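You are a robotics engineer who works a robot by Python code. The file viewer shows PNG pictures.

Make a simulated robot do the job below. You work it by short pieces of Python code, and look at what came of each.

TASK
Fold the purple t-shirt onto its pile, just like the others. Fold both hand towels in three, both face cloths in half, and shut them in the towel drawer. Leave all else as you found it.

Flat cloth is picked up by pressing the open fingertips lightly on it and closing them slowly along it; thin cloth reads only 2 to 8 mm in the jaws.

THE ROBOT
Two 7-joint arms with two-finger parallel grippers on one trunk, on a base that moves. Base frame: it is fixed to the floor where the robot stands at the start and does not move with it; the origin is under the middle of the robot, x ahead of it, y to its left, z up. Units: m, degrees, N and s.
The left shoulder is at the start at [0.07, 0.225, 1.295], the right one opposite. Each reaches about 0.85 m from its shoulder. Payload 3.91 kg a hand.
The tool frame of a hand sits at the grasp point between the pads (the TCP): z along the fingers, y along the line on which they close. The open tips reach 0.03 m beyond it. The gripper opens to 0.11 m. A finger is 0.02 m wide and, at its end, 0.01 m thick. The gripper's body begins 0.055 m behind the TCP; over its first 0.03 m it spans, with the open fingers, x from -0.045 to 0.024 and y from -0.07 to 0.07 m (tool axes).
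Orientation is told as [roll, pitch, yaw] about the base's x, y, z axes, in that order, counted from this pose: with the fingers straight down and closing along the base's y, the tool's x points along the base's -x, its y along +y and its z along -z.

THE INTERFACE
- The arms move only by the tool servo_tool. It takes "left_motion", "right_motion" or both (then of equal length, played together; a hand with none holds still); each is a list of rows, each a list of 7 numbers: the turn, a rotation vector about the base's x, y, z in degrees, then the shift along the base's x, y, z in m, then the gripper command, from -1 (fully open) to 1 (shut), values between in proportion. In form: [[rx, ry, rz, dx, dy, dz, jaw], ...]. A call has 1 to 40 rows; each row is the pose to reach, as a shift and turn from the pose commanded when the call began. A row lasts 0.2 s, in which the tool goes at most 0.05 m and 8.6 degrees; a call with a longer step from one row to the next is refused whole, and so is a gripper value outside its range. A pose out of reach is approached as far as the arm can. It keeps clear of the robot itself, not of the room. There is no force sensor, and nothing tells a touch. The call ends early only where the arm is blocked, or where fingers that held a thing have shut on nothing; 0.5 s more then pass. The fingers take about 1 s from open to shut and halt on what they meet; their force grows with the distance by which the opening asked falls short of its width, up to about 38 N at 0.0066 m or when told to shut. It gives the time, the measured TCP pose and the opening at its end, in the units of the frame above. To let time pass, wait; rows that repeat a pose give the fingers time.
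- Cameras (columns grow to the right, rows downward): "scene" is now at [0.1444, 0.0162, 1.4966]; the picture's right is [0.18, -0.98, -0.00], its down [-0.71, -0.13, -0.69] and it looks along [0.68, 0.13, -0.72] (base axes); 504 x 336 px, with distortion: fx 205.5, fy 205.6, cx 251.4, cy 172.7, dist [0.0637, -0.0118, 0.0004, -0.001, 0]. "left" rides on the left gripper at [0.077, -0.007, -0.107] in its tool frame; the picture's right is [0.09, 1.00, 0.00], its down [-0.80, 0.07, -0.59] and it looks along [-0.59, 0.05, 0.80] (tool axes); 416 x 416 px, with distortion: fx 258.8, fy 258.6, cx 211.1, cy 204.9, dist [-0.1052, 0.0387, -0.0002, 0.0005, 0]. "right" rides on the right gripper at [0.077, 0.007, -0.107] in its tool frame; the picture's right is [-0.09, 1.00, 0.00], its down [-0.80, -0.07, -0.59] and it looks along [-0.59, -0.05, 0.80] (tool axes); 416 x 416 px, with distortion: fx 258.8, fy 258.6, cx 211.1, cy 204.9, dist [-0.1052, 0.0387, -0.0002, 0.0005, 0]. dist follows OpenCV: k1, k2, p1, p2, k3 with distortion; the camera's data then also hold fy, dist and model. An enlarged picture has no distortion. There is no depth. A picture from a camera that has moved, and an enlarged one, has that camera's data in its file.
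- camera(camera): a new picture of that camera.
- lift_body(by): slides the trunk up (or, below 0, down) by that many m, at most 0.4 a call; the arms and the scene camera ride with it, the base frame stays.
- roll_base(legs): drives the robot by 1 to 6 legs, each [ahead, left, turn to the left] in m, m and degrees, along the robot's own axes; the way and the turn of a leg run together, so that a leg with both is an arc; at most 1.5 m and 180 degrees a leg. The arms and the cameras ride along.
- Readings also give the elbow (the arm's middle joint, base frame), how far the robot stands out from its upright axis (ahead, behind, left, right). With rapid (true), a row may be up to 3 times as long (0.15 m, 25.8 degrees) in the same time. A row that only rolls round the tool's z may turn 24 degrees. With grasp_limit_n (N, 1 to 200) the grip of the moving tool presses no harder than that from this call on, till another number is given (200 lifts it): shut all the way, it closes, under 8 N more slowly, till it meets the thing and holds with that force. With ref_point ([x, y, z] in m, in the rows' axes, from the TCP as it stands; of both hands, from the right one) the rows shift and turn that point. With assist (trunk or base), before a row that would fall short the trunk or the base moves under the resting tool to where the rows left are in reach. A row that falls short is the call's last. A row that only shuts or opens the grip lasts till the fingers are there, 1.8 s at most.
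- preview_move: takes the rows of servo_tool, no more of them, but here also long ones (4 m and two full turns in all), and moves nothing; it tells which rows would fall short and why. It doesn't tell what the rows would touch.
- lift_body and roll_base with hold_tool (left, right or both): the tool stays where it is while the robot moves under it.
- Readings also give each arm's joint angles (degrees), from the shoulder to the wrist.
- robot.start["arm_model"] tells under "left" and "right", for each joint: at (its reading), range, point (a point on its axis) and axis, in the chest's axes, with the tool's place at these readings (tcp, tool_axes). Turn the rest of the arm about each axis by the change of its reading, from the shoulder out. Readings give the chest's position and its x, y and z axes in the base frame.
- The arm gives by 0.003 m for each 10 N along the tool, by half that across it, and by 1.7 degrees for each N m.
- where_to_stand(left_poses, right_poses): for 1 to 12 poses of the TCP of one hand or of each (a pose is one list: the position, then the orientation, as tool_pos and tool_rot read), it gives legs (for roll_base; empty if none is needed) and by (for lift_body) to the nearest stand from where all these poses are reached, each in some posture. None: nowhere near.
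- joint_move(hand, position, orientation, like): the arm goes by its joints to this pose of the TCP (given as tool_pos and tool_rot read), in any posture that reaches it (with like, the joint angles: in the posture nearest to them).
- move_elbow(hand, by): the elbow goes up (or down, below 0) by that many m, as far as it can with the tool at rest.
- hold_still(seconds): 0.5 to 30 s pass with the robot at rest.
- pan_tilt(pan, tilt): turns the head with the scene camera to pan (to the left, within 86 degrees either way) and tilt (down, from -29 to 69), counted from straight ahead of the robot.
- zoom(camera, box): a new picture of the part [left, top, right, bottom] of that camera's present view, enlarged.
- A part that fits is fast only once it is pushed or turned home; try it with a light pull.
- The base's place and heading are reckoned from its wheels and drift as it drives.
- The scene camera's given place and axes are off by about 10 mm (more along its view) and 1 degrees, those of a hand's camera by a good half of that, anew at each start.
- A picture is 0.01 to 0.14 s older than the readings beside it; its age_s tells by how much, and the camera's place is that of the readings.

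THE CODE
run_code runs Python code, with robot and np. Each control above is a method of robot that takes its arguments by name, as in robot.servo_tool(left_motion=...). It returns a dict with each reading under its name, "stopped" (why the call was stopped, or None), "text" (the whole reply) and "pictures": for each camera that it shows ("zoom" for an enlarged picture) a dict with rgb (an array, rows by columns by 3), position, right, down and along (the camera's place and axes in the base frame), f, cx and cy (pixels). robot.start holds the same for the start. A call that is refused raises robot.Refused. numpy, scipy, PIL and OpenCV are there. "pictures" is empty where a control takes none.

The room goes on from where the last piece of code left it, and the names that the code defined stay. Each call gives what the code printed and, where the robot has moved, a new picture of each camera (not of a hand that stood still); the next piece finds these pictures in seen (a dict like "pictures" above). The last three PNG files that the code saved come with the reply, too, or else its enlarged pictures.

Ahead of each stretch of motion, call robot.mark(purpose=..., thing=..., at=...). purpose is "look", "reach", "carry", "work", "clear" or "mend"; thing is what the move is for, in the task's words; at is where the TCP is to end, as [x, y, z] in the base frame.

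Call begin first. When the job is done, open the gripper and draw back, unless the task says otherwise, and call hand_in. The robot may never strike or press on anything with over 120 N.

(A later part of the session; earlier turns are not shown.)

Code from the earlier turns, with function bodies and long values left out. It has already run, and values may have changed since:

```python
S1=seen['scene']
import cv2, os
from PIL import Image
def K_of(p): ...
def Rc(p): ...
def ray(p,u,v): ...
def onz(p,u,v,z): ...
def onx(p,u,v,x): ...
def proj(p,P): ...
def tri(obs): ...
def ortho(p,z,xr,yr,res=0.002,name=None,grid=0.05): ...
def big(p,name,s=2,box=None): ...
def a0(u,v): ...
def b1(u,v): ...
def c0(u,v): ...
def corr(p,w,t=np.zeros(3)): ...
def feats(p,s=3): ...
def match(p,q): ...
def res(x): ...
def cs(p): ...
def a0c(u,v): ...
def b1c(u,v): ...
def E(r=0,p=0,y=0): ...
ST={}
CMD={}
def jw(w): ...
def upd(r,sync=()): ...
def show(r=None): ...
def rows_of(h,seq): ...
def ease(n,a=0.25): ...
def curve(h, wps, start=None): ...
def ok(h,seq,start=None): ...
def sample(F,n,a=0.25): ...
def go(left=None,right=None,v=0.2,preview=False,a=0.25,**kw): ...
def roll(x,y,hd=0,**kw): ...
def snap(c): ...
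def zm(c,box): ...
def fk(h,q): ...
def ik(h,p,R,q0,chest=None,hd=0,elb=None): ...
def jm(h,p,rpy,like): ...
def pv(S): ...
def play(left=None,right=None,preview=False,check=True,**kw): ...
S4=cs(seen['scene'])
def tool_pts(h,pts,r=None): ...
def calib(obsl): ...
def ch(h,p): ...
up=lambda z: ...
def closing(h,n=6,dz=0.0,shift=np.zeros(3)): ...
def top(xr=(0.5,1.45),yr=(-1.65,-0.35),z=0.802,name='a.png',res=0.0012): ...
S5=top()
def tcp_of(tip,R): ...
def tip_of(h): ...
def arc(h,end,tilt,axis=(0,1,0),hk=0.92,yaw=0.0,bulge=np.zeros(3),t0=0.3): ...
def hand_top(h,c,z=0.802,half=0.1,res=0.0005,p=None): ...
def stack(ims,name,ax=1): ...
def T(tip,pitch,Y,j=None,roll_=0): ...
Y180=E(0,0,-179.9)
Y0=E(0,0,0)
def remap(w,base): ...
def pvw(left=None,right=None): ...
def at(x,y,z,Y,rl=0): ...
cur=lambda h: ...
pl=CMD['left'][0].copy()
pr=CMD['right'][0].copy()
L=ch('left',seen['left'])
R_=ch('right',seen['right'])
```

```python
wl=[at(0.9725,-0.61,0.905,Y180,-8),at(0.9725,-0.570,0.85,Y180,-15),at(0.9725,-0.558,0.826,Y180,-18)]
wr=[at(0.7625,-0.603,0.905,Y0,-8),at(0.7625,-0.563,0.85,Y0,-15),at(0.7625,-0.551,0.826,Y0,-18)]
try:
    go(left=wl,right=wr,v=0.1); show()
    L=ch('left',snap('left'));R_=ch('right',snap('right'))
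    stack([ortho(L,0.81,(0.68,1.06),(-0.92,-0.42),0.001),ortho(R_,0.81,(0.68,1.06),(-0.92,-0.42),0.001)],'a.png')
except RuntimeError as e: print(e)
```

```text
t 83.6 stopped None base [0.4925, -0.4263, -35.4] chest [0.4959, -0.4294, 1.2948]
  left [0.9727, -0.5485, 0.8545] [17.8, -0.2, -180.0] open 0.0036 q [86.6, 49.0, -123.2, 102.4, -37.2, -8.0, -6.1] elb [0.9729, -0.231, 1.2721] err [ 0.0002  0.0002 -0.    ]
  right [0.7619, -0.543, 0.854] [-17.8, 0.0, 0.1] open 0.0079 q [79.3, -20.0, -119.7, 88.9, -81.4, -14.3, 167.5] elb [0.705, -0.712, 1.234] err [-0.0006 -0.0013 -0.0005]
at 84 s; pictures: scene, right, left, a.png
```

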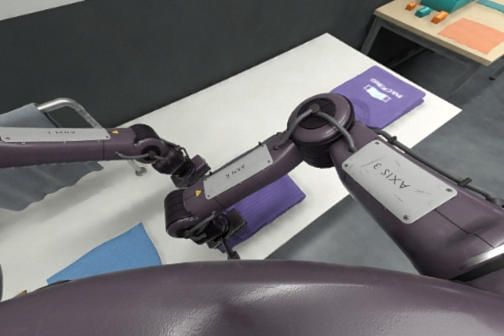

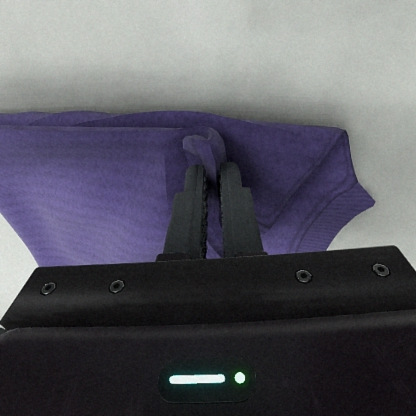

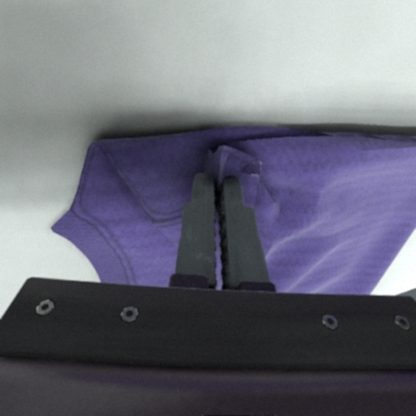

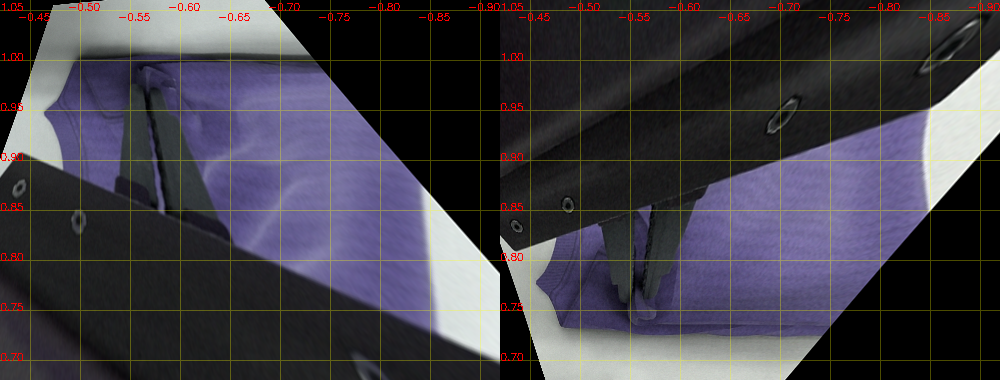

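```python
Z=cs(zm('scene',[240,160,330,250])); print(onz(cs(seen['scene']),305,196,0.812))
def J(w,j): return (w[0],w[1],j)
robot.mark(purpose='clear',thing='purple t-shirt, hem',at=[0.7625,-0.50,0.885])
wl=[J(at(0.9725,-0.548,0.827,Y180,-10),jw(0.042)),at(0.9725,-0.505,0.824,Y180,0),at(0.9725,-0.50,0.855,Y180,3)]
wr=[J(at(0.7625,-0.541,0.827,Y0,-10),jw(0.042)),at(0.7625,-0.498,0.824,Y0,0),at(0.7625,-0.495,0.855,Y0,3)]
try:
    go(left=wl,right=wr,v=0.06); show()
except RuntimeError as e: print(e)
```

```text
[ 0.7319 -0.8149  0.812 ]
t 86.1 stopped None base [0.4925, -0.4263, -35.4] chest [0.4957, -0.43, 1.2948]
  left [0.9726, -0.5017, 0.8843] [-2.8, 0.1, 180.0] open 0.0423 q [93.2, 42.1, -122.9, 102.0, -62.1, -3.9, 3.9] elb [0.978, -0.268, 1.297] err [ 0.0001 -0.0001 -0.0007]
  right [0.7621, -0.4979, 0.8845] [3.0, 0.1, 0.2] open 0.0418 q [79.3, -7.3, -110.2, 99.5, -70.3, -12.7, 160.3] elb [0.685, -0.774, 1.234] err [-0.0004 -0.0013 -0.0005]
at 86 s; pictures: scene, right, left, 182_zoom.png
```

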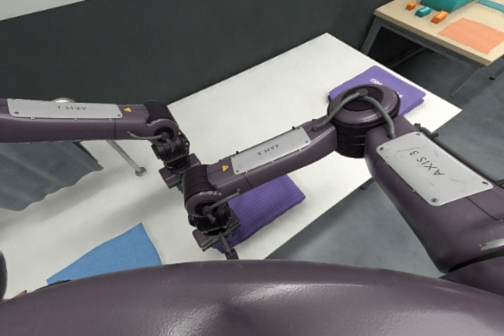

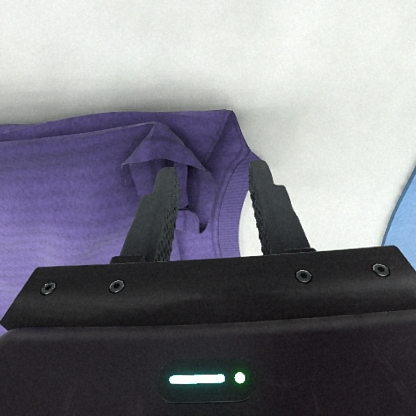

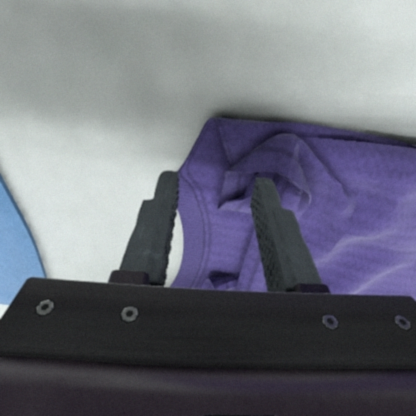

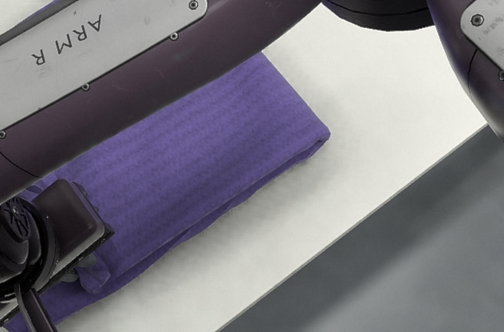

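```python
stack([cv2.resize(zm('left',[160,100,360,300])['rgb'],None,fx=1.5,fy=1.5),cv2.resize(zm('right',[90,80,290,280])['rgb'],None,fx=1.5,fy=1.5)],'a.png')
im=np.array(Image.open('a.png')).astype(float); Image.fromarray(np.clip((im/255)**0.7*290,0,255).astype('uint8')).save('a.png')
```

```text
at 86 s; pictures: a.png
```

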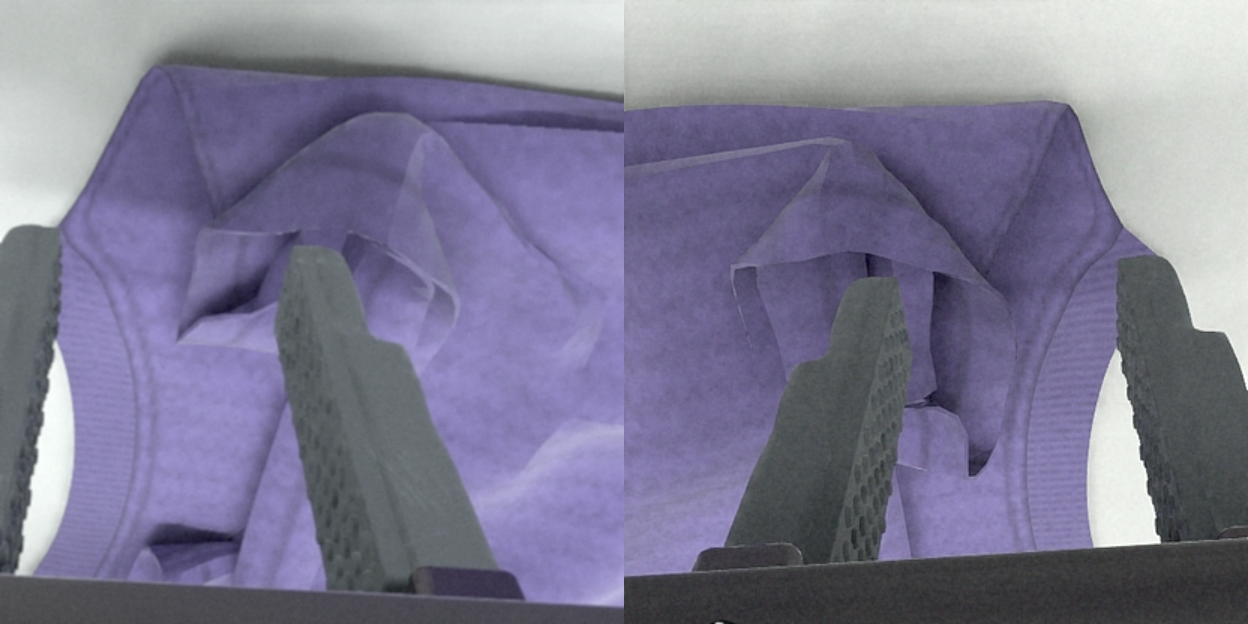

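```python
robot.mark(purpose='mend',thing='purple t-shirt, turned-back hem',at=[0.79,-0.62,0.89])
go(left=[at(0.96,-0.56,0.875,Y180),at(0.945,-0.62,0.865,Y180)],right=[at(0.775,-0.56,0.875,Y0),at(0.785,-0.62,0.865,Y0)],v=0.1); show()
def gam(im): return np.clip((im.astype(float)/255)**0.7*290,0,255).astype('uint8')
L=ch('left',snap('left'));R_=ch('right',snap('right'))
stack([gam(ortho(L,0.815,(0.70,1.04),(-0.75,-0.43),0.0006,None,0.02)),gam(ortho(R_,0.815,(0.70,1.04),(-0.75,-0.43),0.0006,None,0.02))],'a.png')
stack([gam(cv2.resize(zm('left',[10,90,250,330])['rgb'],None,fx=1.5,fy=1.5)),gam(cv2.resize(zm('right',[170,60,410,300])['rgb'],None,fx=1.5,fy=1.5))],'b.png')
```

```text
t 88.1 stopped None base [0.4925, -0.4263, -35.4] chest [0.4956, -0.4311, 1.2949]
  left [0.9447, -0.62, 0.8948] [-0.2, -0.2, -180.0] open 0.0423 q [90.6, 23.8, -116.8, 89.5, -63.5, 0.8, 11.2] elb [0.968, -0.364, 1.289] err [-0.0003  0.     -0.0002]
  right [0.7841, -0.6208, 0.8949] [-0.1, 0.0, 0.2] open 0.0418 q [85.4, 8.7, -111.5, 102.5, -69.2, -9.4, 147.3] elb [0.644, -0.847, 1.264] err [-0.0009 -0.0008 -0.0001]
at 88 s; pictures: scene, right, left, a.png, b.png
```

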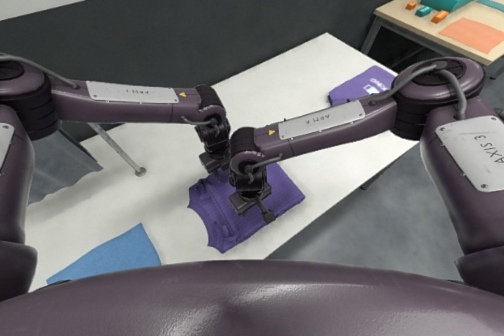

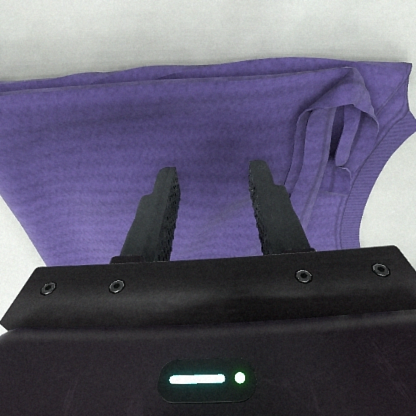

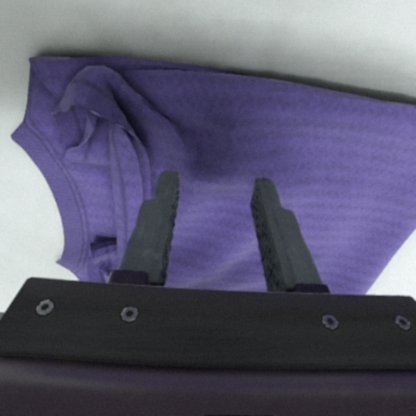

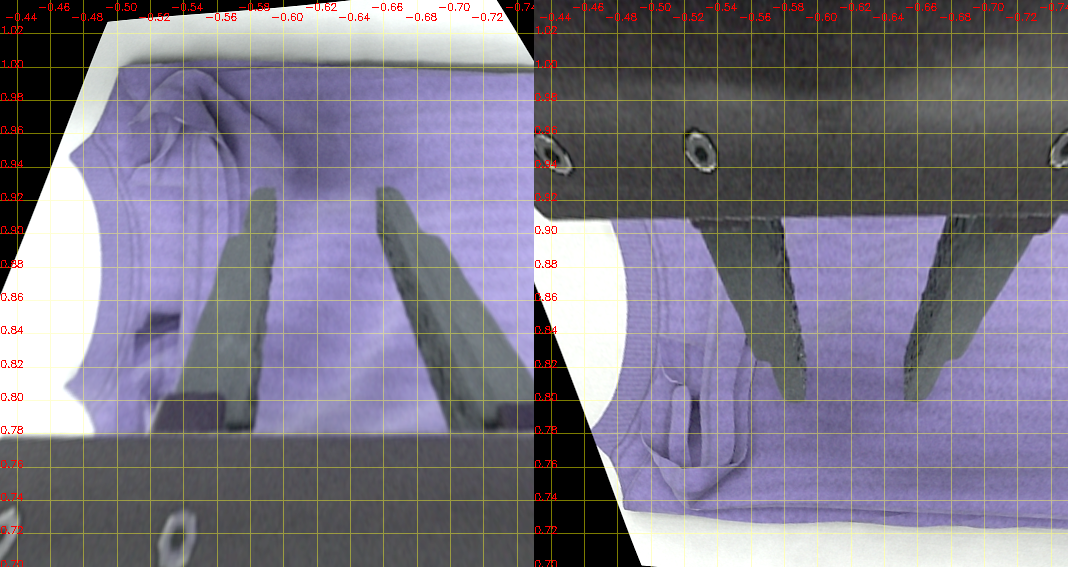

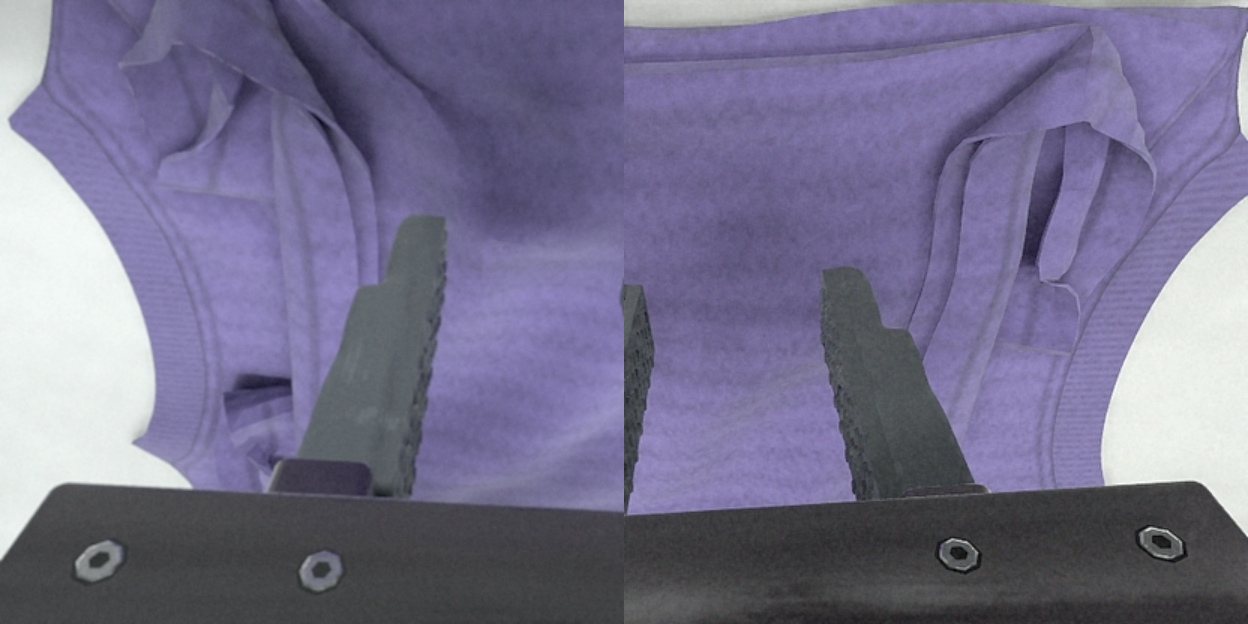

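```python
wl=[at(0.937,-0.622,0.825,Y180),at(0.935,-0.605,0.8155,Y180),at(0.935,-0.55,0.8155,Y180),at(0.935,-0.51,0.819,Y180),at(0.935,-0.495,0.828,Y180,3),at(0.94,-0.50,0.86,Y180,3)]
wr=[at(0.795,-0.617,0.825,Y0),at(0.795,-0.60,0.8155,Y0),at(0.795,-0.545,0.8155,Y0),at(0.795,-0.505,0.819,Y0),at(0.795,-0.49,0.828,Y0,3),at(0.79,-0.495,0.86,Y0,3)]
try:
    go(left=wl,right=wr,v=0.06); show()
    stack([gam(cv2.resize(zm('left',[150,70,390,310])['rgb'],None,fx=1.5,fy=1.5)),gam(cv2.resize(zm('right',[60,50,300,290])['rgb'],None,fx=1.5,fy=1.5))],'b.png')
except RuntimeError as e: print(e)
```

```text
t 92.2 stopped None base [0.4925, -0.4263, -35.4] chest [0.4958, -0.4297, 1.294]
  left [0.9401, -0.5014, 0.8893] [-3.1, -0.1, -180.0] open 0.0423 q [91.5, 42.5, -119.8, 107.4, -65.1, -6.9, 8.7] elb [0.978, -0.267, 1.29] err [ 0.0001  0.0002 -0.0007]
  right [0.7892, -0.4975, 0.8895] [2.9, 0.2, 0.2] open 0.0418 q [79.0, -8.6, -107.8, 93.9, -71.9, -10.8, 156.4] elb [0.688, -0.767, 1.232] err [-0.0008 -0.0009 -0.0005]
at 92 s; pictures: scene, right, left, b.png
```

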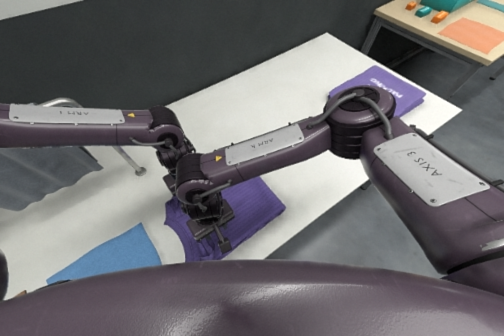

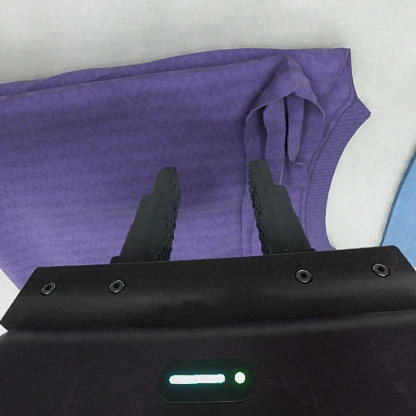

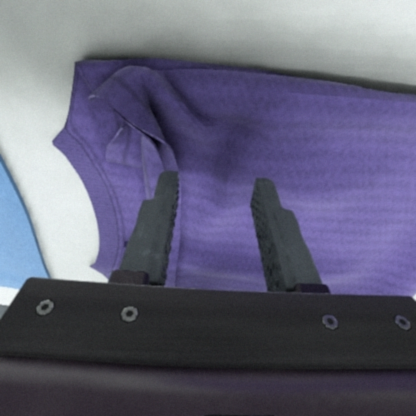

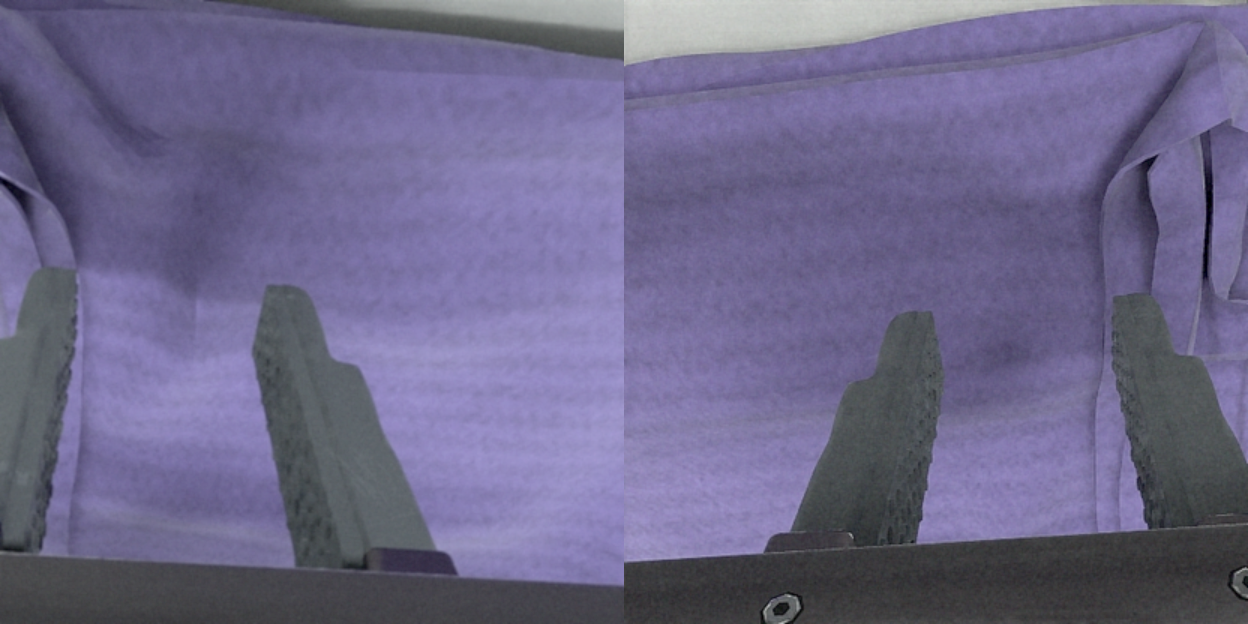

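```python
La=ch('left',snap('left'));Ra=ch('right',snap('right'))
ZLa=ch('left',zm('left',[40,40,240,240]));ZRa=ch('right',zm('right',[190,40,390,240]))
robot.mark(purpose='mend',thing='purple t-shirt, turned-back hem',at=[0.915,-0.535,0.875])
go(left=[at(0.92,-0.545,0.845,Y180)],right=[at(0.785,-0.58,0.855,Y0),at(0.785,-0.60,0.84,Y0)],v=0.08); show()
ZLb=ch('left',zm('left',[0,20,200,220]));ZRb=ch('right',zm('right',[216,20,416,220]))
Image.fromarray(np.vstack([np.hstack([gam(ZLa['rgb']),gam(ZLb['rgb'])]),np.hstack([gam(ZRa['rgb']),gam(ZRb['rgb'])])])).resize((1248,1248)).save('a.png')
```

```text
t 94.2 stopped None base [0.4925, -0.4263, -35.4] chest [0.4956, -0.4304, 1.2948]
  left [0.9202, -0.545, 0.8751] [-0.4, 0.0, -180.0] open 0.0423 q [87.8, 35.9, -117.7, 103.9, -62.5, -8.6, 11.9] elb [0.978, -0.301, 1.276] err [0.0002 0.     0.0001]
  right [0.7842, -0.6009, 0.8697] [0.1, 0.1, 0.2] open 0.0418 q [81.7, 5.3, -112.8, 98.8, -67.7, -11.7, 147.2] elb [0.653, -0.832, 1.244] err [-0.0008 -0.0009 -0.0003]
at 94 s; pictures: scene, right, left, a.png
```

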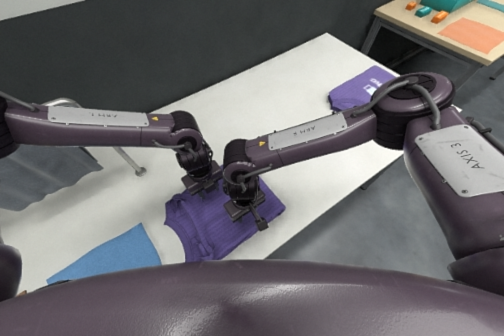

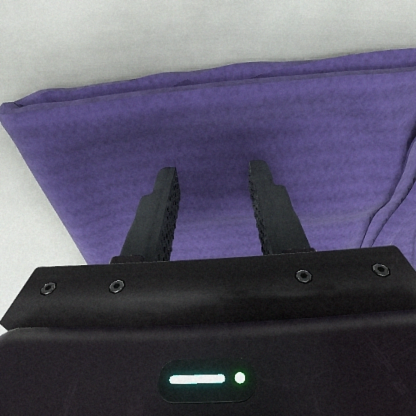

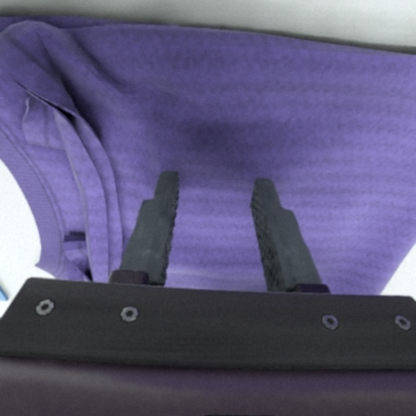

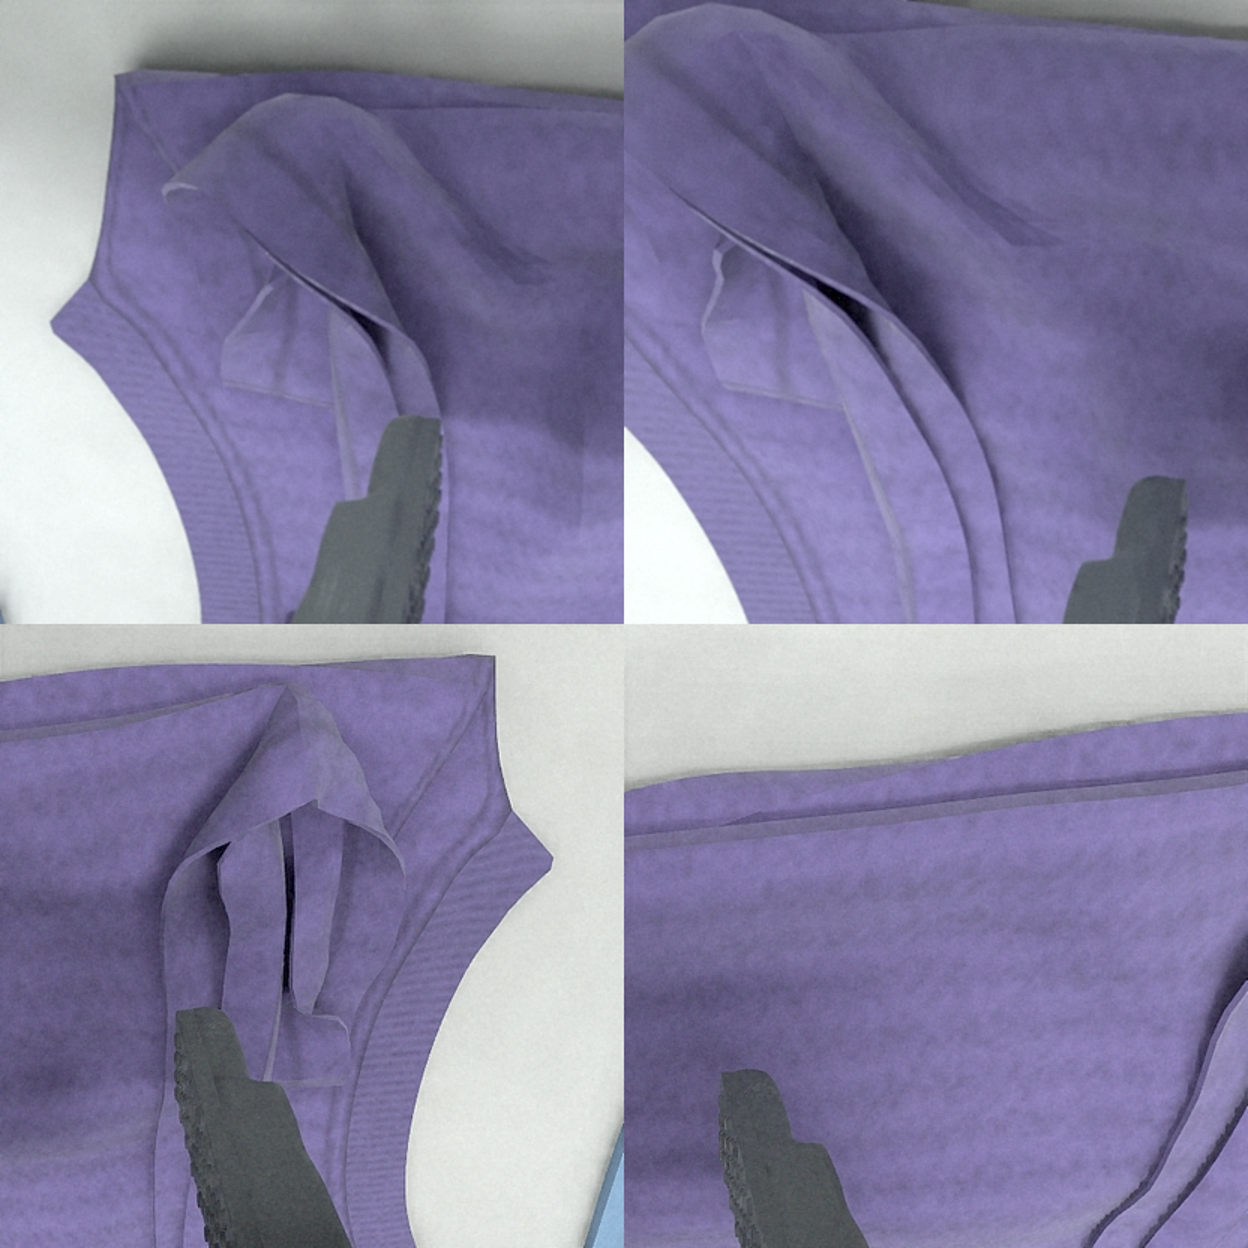

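```python
k=1/1.5
def edge_tri(pa,ptsa,pb,ptsb):
    # find z for points of edge a such that they project on edge polyline b
    B=np.array(ptsb,float)*k; out=[]
    for u,v in ptsa:
        best=None
        for z in np.arange(0.80,0.85,0.0005):
            X=onz(pa,u*k,v*k,z);q=proj(pb,X)[0]
            d=min(np.linalg.norm(q-(B[i]+np.clip((q-B[i])@(B[i+1]-B[i])/((B[i+1]-B[i])@(B[i+1]-B[i])),0,1)*(B[i+1]-B[i]))) for i in range(len(B)-1))
            if best is None or d<best[0]: best=(d,X)
        print(round(best[0],1),best[1])
edge_tri(ZLa,[(403,335),(430,380),(445,520),(444,600)],ZLb,[(882-624,302),(930-624,352),(968-624,410),(995-624,490),(1015-624,620)])
edge_tri(ZLa,[(378,350),(394,400)],ZLb,[(840-624,305),(880-624,355),(940-624,470),(965-624,560),(972-624,620)])
print('flap corner',tri([(ZLa,222*k,381*k),(ZLb,(722-624)*k,383*k)]),tri([(ZLa,331*k,406*k),(ZLb,(843-624)*k,408*k)]))
edge_tri(ZRa,[(167,895-624),(163,950-624),(160,1120-624)],ZRb,[(1246-624,980-624),(1212-624,1040-624),(1175-624,1120-624),(1143-624,1185-624),(1105-624,1220-624),(1088-624,1247-624)])
print('collar tips',onz(ZLa,52*k,325*k,0.803),onz(ZRa,553*k,(862-624)*k,0.803),'shoulders',onz(ZLa,116*k,74*k,0.805),onz(ZRa,495*k,(656-624)*k,0.805))
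print('fold near corner',onz(ch('right',seen['right']),1,105,0.812))
```

```text
0.0 [ 0.9516 -0.4661  0.8255]
0.1 [ 0.9385 -0.4714  0.82  ]
0.1 [ 0.8889 -0.4748  0.8095]
8.1 [ 0.8626 -0.4759  0.815 ]
0.2 [ 0.949  -0.4612  0.829 ]
0.0 [ 0.9337 -0.4633  0.823 ]
flap corner (array([ 0.9231, -0.4134,  0.8037]), [1.8758324220929004e-05, 1.875832422080216e-05]) (array([ 0.924 , -0.4448,  0.8124]), [0.00010367518347676113, 0.00010367518347670625])
5.5 [ 0.7683 -0.4693  0.824 ]
0.4 [ 0.7812 -0.4704  0.8245]
0.2 [ 0.8371 -0.4704  0.815 ]
collar tips [ 0.9336 -0.3709  0.803 ] [ 0.7771 -0.3671  0.803 ] shoulders [ 0.9936 -0.4022  0.805 ] [ 0.7298 -0.3945  0.805 ]
fold near corner [ 0.7331 -0.7331  0.812 ]
at 94 s; pictures: none, as the robot has not moved
```

```python
try:
    go(left=[J(at(0.932,-0.51,0.84,Y180),jw(0.014)),at(0.932,-0.497,0.824,Y180)],right=[J(at(0.84,-0.665,0.84,Y0),jw(0.06)),at(0.86,-0.675,0.822,Y0),at(0.86,-0.675,0.806,Y0)],v=0.07); show()
    go(left=[at(0.932,-0.488,0.8135,Y180),at(0.932,-0.46,0.8135,Y180),at(0.935,-0.425,0.8145,Y180),at(0.935,-0.405,0.815,Y180),at(0.93,-0.402,0.845,Y180)],v=0.05); show()
    big({'rgb':gam(snap('left')['rgb'])},'a.png',2)
except RuntimeError as e: print(e)
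```

```text
t 96.8 stopped None base [0.4925, -0.4263, -35.4] chest [0.4951, -0.4302, 1.295]
  left [0.9319, -0.4969, 0.8543] [0.0, -0.1, -179.9] open 0.0145 q [87.0, 43.9, -121.9, 106.7, -57.7, -11.4, 5.7] elb [0.977, -0.258, 1.273] err [-0.0001  0.0001  0.0003]
  right [0.8597, -0.6754, 0.8375] [0.1, 0.1, 0.3] open 0.0598 q [80.8, 4.1, -116.0, 77.2, -62.0, -3.3, 128.6] elb [0.655, -0.826, 1.239] err [-0.0003 -0.0004  0.0015]
t 100.0 stopped None base [0.4925, -0.4263, -35.4] chest [0.4952, -0.4294, 1.2943]
  left [0.9306, -0.402, 0.8746] [0.0, -0.1, -179.9] open 0.0135 q [88.9, 65.2, -122.7, 119.0, -59.9, -16.1, -4.8] elb [0.947, -0.152, 1.281] err [ 0.0006  0.     -0.0004]
  right [0.8598, -0.6754, 0.8374] [0.1, 0.1, 0.3] open 0.06 q [80.9, 4.2, -116.0, 77.3, -62.0, -3.3, 128.6] elb [0.655, -0.827, 1.238] err [-0.0002 -0.0004  0.0014]
at 100 s; pictures: scene, right, left, a.png
```

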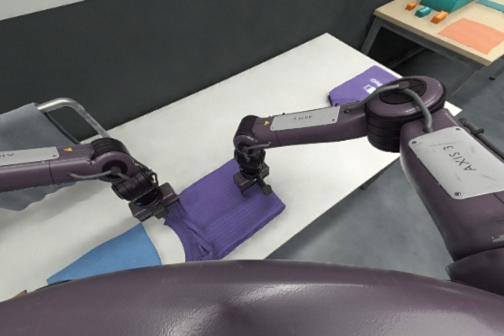

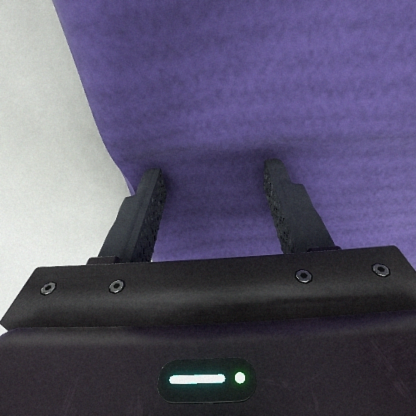

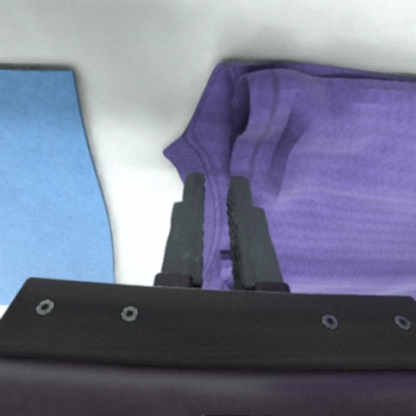

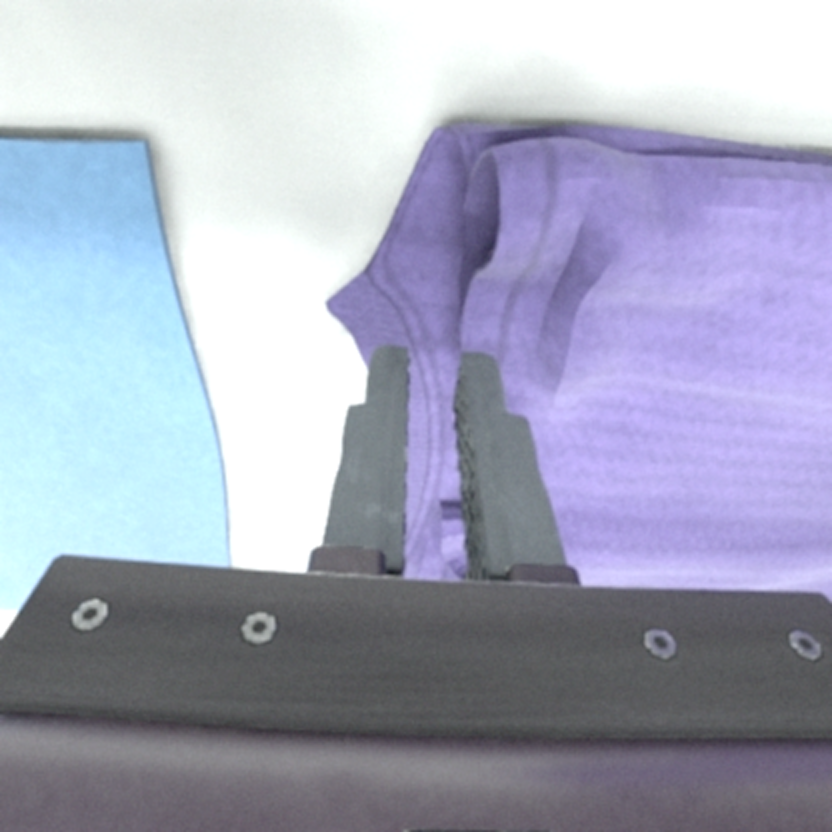

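```python
Z=cs(zm('scene',[160,180,280,270])); big({'rgb':gam(Z['rgb'])},'a.png',2)
Image.fromarray(gam(ortho(Z,0.815,(0.70,1.02),(-0.62,-0.34),0.0005,None,0.02))).save('b.png')
```

```text
at 100 s; pictures: a.png, b.png
```

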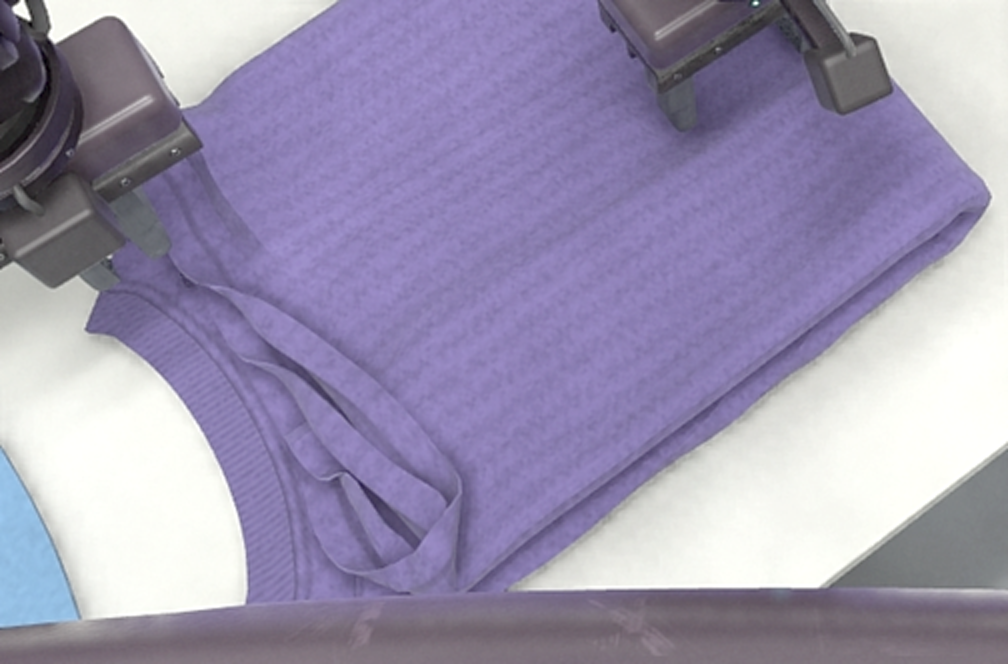

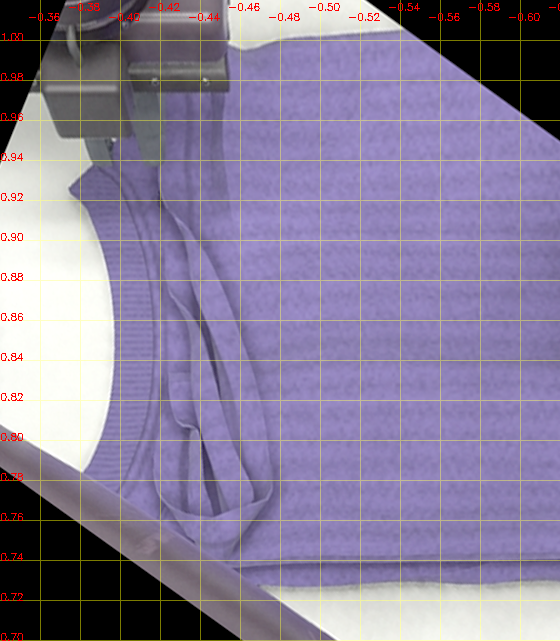

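```python
robot.mark(purpose='mend',thing='purple t-shirt, turned-back hem',at=[0.783,-0.405,0.875])
try:
    go(left=[at(0.82,-0.485,0.85,Y180),at(0.786,-0.502,0.83,Y180),at(0.783,-0.494,0.8145,Y180),at(0.783,-0.46,0.8140,Y180),at(0.782,-0.425,0.8145,Y180),at(0.782,-0.402,0.815,Y180),at(0.785,-0.40,0.85,Y180)],v=0.07); show()
    big({'rgb':gam(snap('left')['rgb'])},'a.png',2)
except RuntimeError as e: print(e)
```

```text
t 105.4 stopped None base [0.4925, -0.4263, -35.4] chest [0.4948, -0.4296, 1.2954]
  left [0.7851, -0.4001, 0.8798] [0.0, -0.1, -179.9] open 0.0135 q [79.1, 55.9, -122.7, 137.1, -63.3, -33.9, 20.3] elb [0.961, -0.194, 1.251] err [ 0.0001 -0.0001 -0.0002]
  right [0.8597, -0.6753, 0.8374] [0.1, 0.1, 0.3] open 0.0598 q [80.7, 4.1, -116.0, 77.0, -61.9, -3.3, 128.5] elb [0.655, -0.826, 1.239] err [-0.0003 -0.0003  0.0014]
at 105 s; pictures: scene, left, a.png
```

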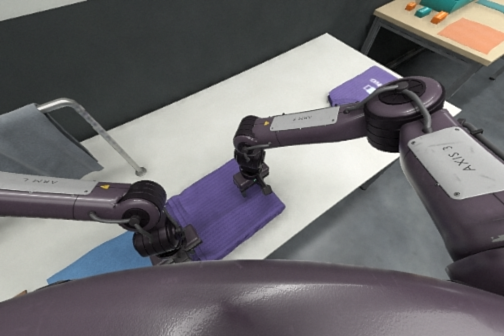

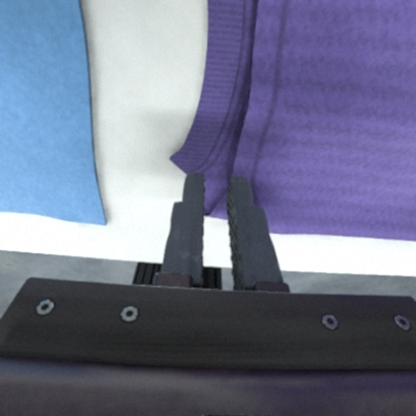

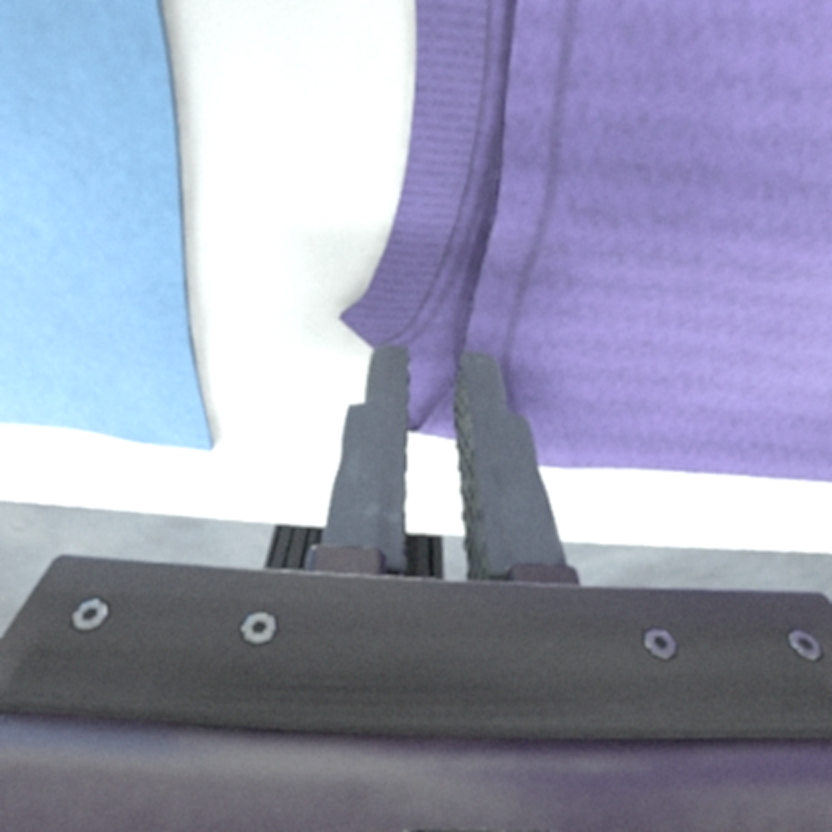

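```python
print('leg foot',onz(S4,386,315,0),onz(S5,386,315,0), onz(cs(seen['scene']),365,187,0))
print('next table',onz(cs(S1),318,94,0.8),onz(cs(S1),384,113,0.8),onz(cs(S1),357,178,0))
def hp(c,ang,z,rl=0,half=0.1025,Ys=(Y180,Y0)):
    # both hands about centre c, turned by ang from 'left far'; rl: tilt about the line of the hands
    D=E(0,0,ang);out=[]
    for s,Y in((1,Ys[0]),(-1,Ys[1])):
        R=D*E(rl,0,0)*Y; tip=np.array([c[0],c[1],z])+D.apply([s*half,0,0]); out.append((tcp_of(tip,R),R,None))
    return out
b0=ST['robot x, y, heading']
pre=[at(0.93,-0.55,0.87,Y180)],[at(0.80,-0.70,0.86,Y0)]
seq=[hp((0.867,-0.72),0,0.84,12),hp((0.867,-0.72),0,0.805,12),hp((0.867,-0.70),0,0.9,5),hp((0.867,-0.62),0,1.06,0)]
print(pvw(pre[0]+[s[0] for s in seq],pre[1]+[s[1] for s in seq]))
for rad in (0.40,0.45,0.5):
  for z in (1.0,1.06):
    c=np.array(b0[:2])+E(0,0,b0[2]).apply([rad,0,0])[:2]
    seq=[hp((0.867,-0.68),0,0.95,0)]+[hp(c,a,z) for a in (0,30,55,80,110)]
    print(rad,z,pvw(pre[0]+[s[0] for s in seq],pre[1]+[s[1] for s in seq]))
```

```text
leg foot [ 0.6938 -1.5979  0.    ] [ 0.6937 -1.5975  0.    ] [ 0.6794 -1.6224  0.    ]
next table [ 1.4109 -2.026   0.8   ] [ 0.7352 -2.      0.8   ] [ 0.7768 -2.1216  0.    ]
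left hand would fall short: row 3 (row 3: joint 3 at its end (1 is at the shoulder); short by 0.024 m and 0.0 degrees; another posture of the arm reaches the last pose; with assist the robot looks for a place from which the rows a
0.4 1.0 every row is in reach
0.4 1.06 every row is in reach
0.45 1.0 every row is in reach
0.45 1.06 every row is in reach
0.5 1.0 every row is in reach
0.5 1.06 every row is in reach
at 105 s; pictures: scene
```

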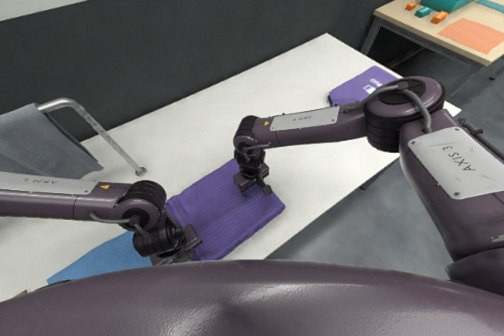

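```python
c=np.array(b0[:2])+E(0,0,b0[2]).apply([0.45,0,0])[:2]
turn=[hp((0.867,-0.68),0,0.95,0)]+[hp(c,a,1.0) for a in (0,40,80,100)]
def test(base,poses):
    wl=pre[0]+[s[0] for s in turn]+remap([s[0] for s in poses],base); wr=pre[1]+[s[1] for s in turn]+remap([s[1] for s in poses],base)
    return pvw(wl,wr)[:110]
for hd in (35,45):
  for by in (-1.38,-1.45,-1.52):
    print('hi',hd,by,test((0.38,by,hd,0.15),[hp((0.917,-1.15),180,1.2),hp((0.917,-1.22),180,1.15),hp((0.917,-1.30),180,1.09,5)]))
  for by in (-1.6,-1.66,-1.72):
    print('lo',hd,by,test((0.38,by,hd,0.0),[hp((0.917,-1.42),180,1.0,-5),hp((0.917,-1.48),180,0.92,-15),hp((0.917,-1.517),180,0.85,-25)]))
```

```text
hi 35 -1.38 every row is in reach
hi 35 -1.45 right hand would fall short: row 7 (row 7: joint 3 at its end (1 is at the shoulder); short by 0.031 m and 2.0
hi 35 -1.52 left hand would fall short: row 8 (row 8: the arm would meet the other arm; short by 0.077 m and 0.0 degrees; 
lo 35 -1.6 left hand would fall short: row 8, 9 (row 8: the arm would meet the robot's body; short by 0.046 m and 5.0 deg
lo 35 -1.66 left hand would fall short: row 9 (row 9: the arm would meet the robot's body; short by 0.083 m and 11.0 degre
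lo 35 -1.72 left hand would fall short: row 9 (row 9: the arm would meet the robot's body; short by 0.042 m and 5.0 degree
hi 45 -1.38 left hand would fall short: row 8, 9 (row 8: the arm would meet the robot's body; short by 0.054 m and 0.0 deg
hi 45 -1.45 left hand would fall short: row 9 (row 9: the arm would meet the robot's body; short by 0.047 m and 2.0 degree
hi 45 -1.52 right hand would fall short: row 7, 8 (row 7: joint 3 at its end (1 is at the shoulder); short by 0.048 m and 
lo 45 -1.6 left hand would fall short: row 7, 8, 9 (row 7: the arm would meet the robot's body; short by 0.022 m and 0.0 
lo 45 -1.66 left hand would fall short: row 8, 9 (row 8: the arm would meet the robot's body; short by 0.092 m and 10.0 de
lo 45 -1.72 left hand would fall short: row 8, 9 (row 8: the arm would meet the robot's body; short by 0.046 m and 5.0 deg
at 105 s; pictures: scene
```

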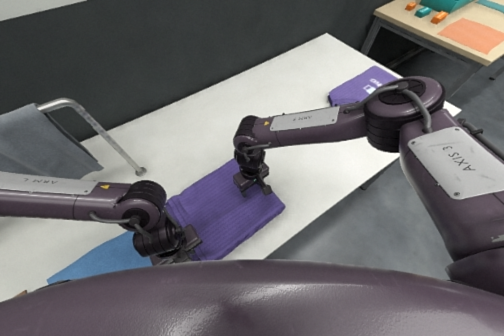

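```python
for hd in (15,25):
  for by in (-1.30,-1.35,-1.40):
    print('hi',hd,by,test((0.38,by,hd,0.15),[hp((0.917,-1.15),180,1.2),hp((0.917,-1.22),180,1.15),hp((0.917,-1.30),180,1.09,-5)]))
  for by in (-1.6,-1.66,-1.72):
   for dz in (0.0,-0.08):
    print('lo',hd,by,dz,test((0.38,by,hd,dz),[hp((0.917,-1.42),180,1.0,-5),hp((0.917,-1.48),180,0.92,-12),hp((0.917,-1.517),180,0.85,-20)]))
```

```text
hi 15 -1.3 right hand would fall short: row 7 (row 7: joint 3 at its end (1 is at the shoulder); short by 0.013 m and 2.0
hi 15 -1.35 left hand would fall short: row 8 (row 8: the arm would meet the other arm; short by 0.055 m and 0.0 degrees; 
hi 15 -1.4 left hand would fall short: row 8 (row 8: the arm would meet the other arm; short by 0.021 m and 0.0 degrees; 
lo 15 -1.6 0.0 right hand would fall short: row 7 (row 7: joint 3 at its end (1 is at the shoulder); short by 0.008 m and 1.0
lo 15 -1.6 -0.08 right hand would fall short: row 7 (row 7: joint 3 at its end (1 is at the shoulder); short by 0.012 m and 2.0
lo 15 -1.66 0.0 left hand would fall short: row 8 (row 8: the arm would meet the other arm; short by 0.074 m and 6.0 degrees; 
lo 15 -1.66 -0.08 right hand would fall short: row 7, 8 (row 7: joint 3 at its end (1 is at the shoulder); short by 0.054 m and 
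lo 15 -1.72 0.0 left hand would fall short: row 9 (row 9: the arm would meet the other arm; short by 0.056 m and 7.0 degrees; 
lo 15 -1.72 -0.08 left hand would fall short: row 8 (row 8: the arm would meet the other arm; short by 0.026 m and 2.0 degrees; 
hi 25 -1.3 left hand would fall short: row 9 (row 9: the arm would meet the robot's body; short by 0.034 m and 2.0 degree
hi 25 -1.35 every row is in reach
hi 25 -1.4 right hand would fall short: row 7, 8 (row 7: joint 3 at its end (1 is at the shoulder); short by 0.034 m and 
lo 25 -1.6 0.0 left hand would fall short: row 9 (row 9: the arm would meet the robot's body; short by 0.051 m and 6.0 degree
lo 25 -1.6 -0.08 left hand would fall short: row 9 (row 9: the arm would meet the robot's body; short by 0.041 m and 4.0 degree
lo 25 -1.66 0.0 every row is in reach
lo 25 -1.66 -0.08 right hand would fall short: row 7 (row 7: joint 3 at its end (1 is at the shoulder); short by 0.008 m and 1.0
lo 25 -1.72 0.0 left hand would fall short: row 8 (row 8: the arm would meet the other arm; short by 0.073 m and 6.0 degrees; 
lo 25 -1.72 -0.08 right hand would fall short: row 7, 8 (row 7: joint 3 at its end (1 is at the shoulder); short by 0.053 m and
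at 105 s; pictures: scene
```

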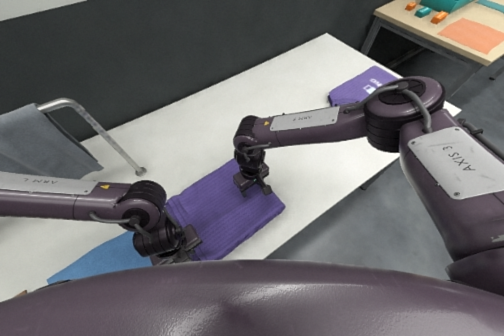

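```python
bP=(0.49,-1.0,35)
P0=hp((0.867,-0.72),180,0.875,-12); w0=[remap([P0[0]],bP)[0],remap([P0[1]],bP)[0]]
print([ (w[0],w[1].as_euler('xyz',degrees=True)) for w in w0])
def rel(x,y,z,yaw,j=None):
    bx,by,bh=ST['robot x, y, heading']; D=E(0,0,bh); R=E(0,0,bh+yaw)
    return (tcp_of(D.apply([x,y,z])+[bx,by,0],R),R,j)
wl=[rel(0.36,0.16,0.88,-90,jw(0.043)),w0[0]]; wr=[(CMD['right'][0]+up(0.035),None,None),rel(0.47,-0.07,0.88,85,jw(0.043)),w0[1]]
go(left=wl,right=wr,preview=True)
def test2(segs):
    L_=[wl[0],w0[0]];R2=[wr[1],w0[1]]
    for base,poses in segs: L_+=remap([s[0] for s in poses],base);R2+=remap([s[1] for s in poses],base)
    return pvw(L_,R2)[:150]
s1=(bP,[hp((0.867,-0.72),180,0.805,-12),hp((0.867,-0.70),180,0.92,-5),hp((0.867,-0.68),180,1.06,0)])
print(test2([s1]))
bQ=(0.54,-0.92,-35,0.15)
s2=((*bP,0.15),[hp((0.86,-0.73),150,1.21),hp((0.85,-0.76),110,1.21)])
for by in (-0.86,-0.90,-0.94):
    s3=((0.54,by,-35,0.15),[hp((0.917,-1.05),0,1.21),hp((0.917,-1.15),0,1.2),hp((0.917,-1.25),0,1.12,5)]); print(by,test2([s1,s2,s3]))
for by in (-1.2,-1.25,-1.3):
    s4=((0.54,by,-35,0.0),[hp((0.917,-1.36),0,1.06,5),hp((0.917,-1.46),0,0.95,10),hp((0.917,-1.517),0,0.85,15)]); print(by,test2([s1,s2,s4]))
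```

```text
[(array([ 0.8425, -0.5931,  0.9043]), array([ 12.    ,  -0.0208, -70.3022])), (array([ 0.9112, -0.7862,  0.9043]), array([-12. ,   0. , 109.6]))]
every row is in reach
every row is in reach
-0.86 left hand would fall short: row 10 (row 10: joint 3 at its end (1 is at the shoulder); short by 0.033 m and 1.0 degrees; another posture of the arm re
-0.9 every row is in reach
-0.94 every row is in reach
-1.2 left hand would fall short: row 10 (row 10: joint 3 at its end (1 is at the shoulder); short by 0.04 m and 2.0 degrees; the last pose is in reach with
-1.25 every row is in reach
-1.3 every row is in reach
at 105 s; pictures: scene
```

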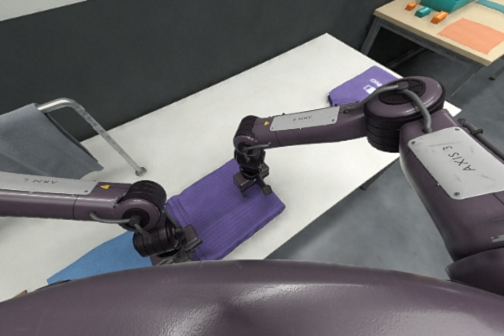

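```python
robot.mark(purpose='reach',thing='folded purple t-shirt, at its fold',at=[0.97,-0.725,0.905])
go(left=wl,right=wr,v=0.16); show()
roll(*bP); show()
stack([hand_top('left',(0.78,-0.71),0.812),hand_top('right',(0.96,-0.71),0.812)],'a.png')
```

```text
t 110.4 stopped None base [0.4925, -0.4263, -35.4] chest [0.4953, -0.4321, 1.2947]
  left [0.8425, -0.5939, 0.9042] [11.9, -0.2, -70.3] open 0.0435 q [92.0, 13.6, -117.9, 107.7, -73.3, -12.9, 149.1] elb [0.95, -0.414, 1.296] err [ 0.     -0.0008 -0.0001]
  right [0.9101, -0.7874, 0.9039] [-12.0, -0.1, 109.5] open 0.0418 q [97.1, 14.6, -127.9, 80.8, -43.3, 9.1, 14.9] elb [0.621, -0.872, 1.319] err [-0.0011 -0.0012 -0.0004]
t 114.2 stopped None base [0.481, -1.0047, 33.3] chest [0.4834, -1.0009, 1.2947]
  left [0.7605, -0.7364, 0.9038] [11.9, -0.2, -1.7] open 0.0435 q [91.9, 13.7, -118.0, 107.7, -73.2, -13.0, 149.0] elb [0.633, -0.571, 1.295] err [0. 0. 0.]
  right [0.9657, -0.7444, 0.904] [-11.9, 0.0, 178.1] open 0.0418 q [97.1, 14.6, -127.9, 80.8, -43.3, 9.1, 14.9] elb [0.939, -1.045, 1.319] err [0. 0. 0.]
at 114 s; pictures: scene, right, left, a.png
```

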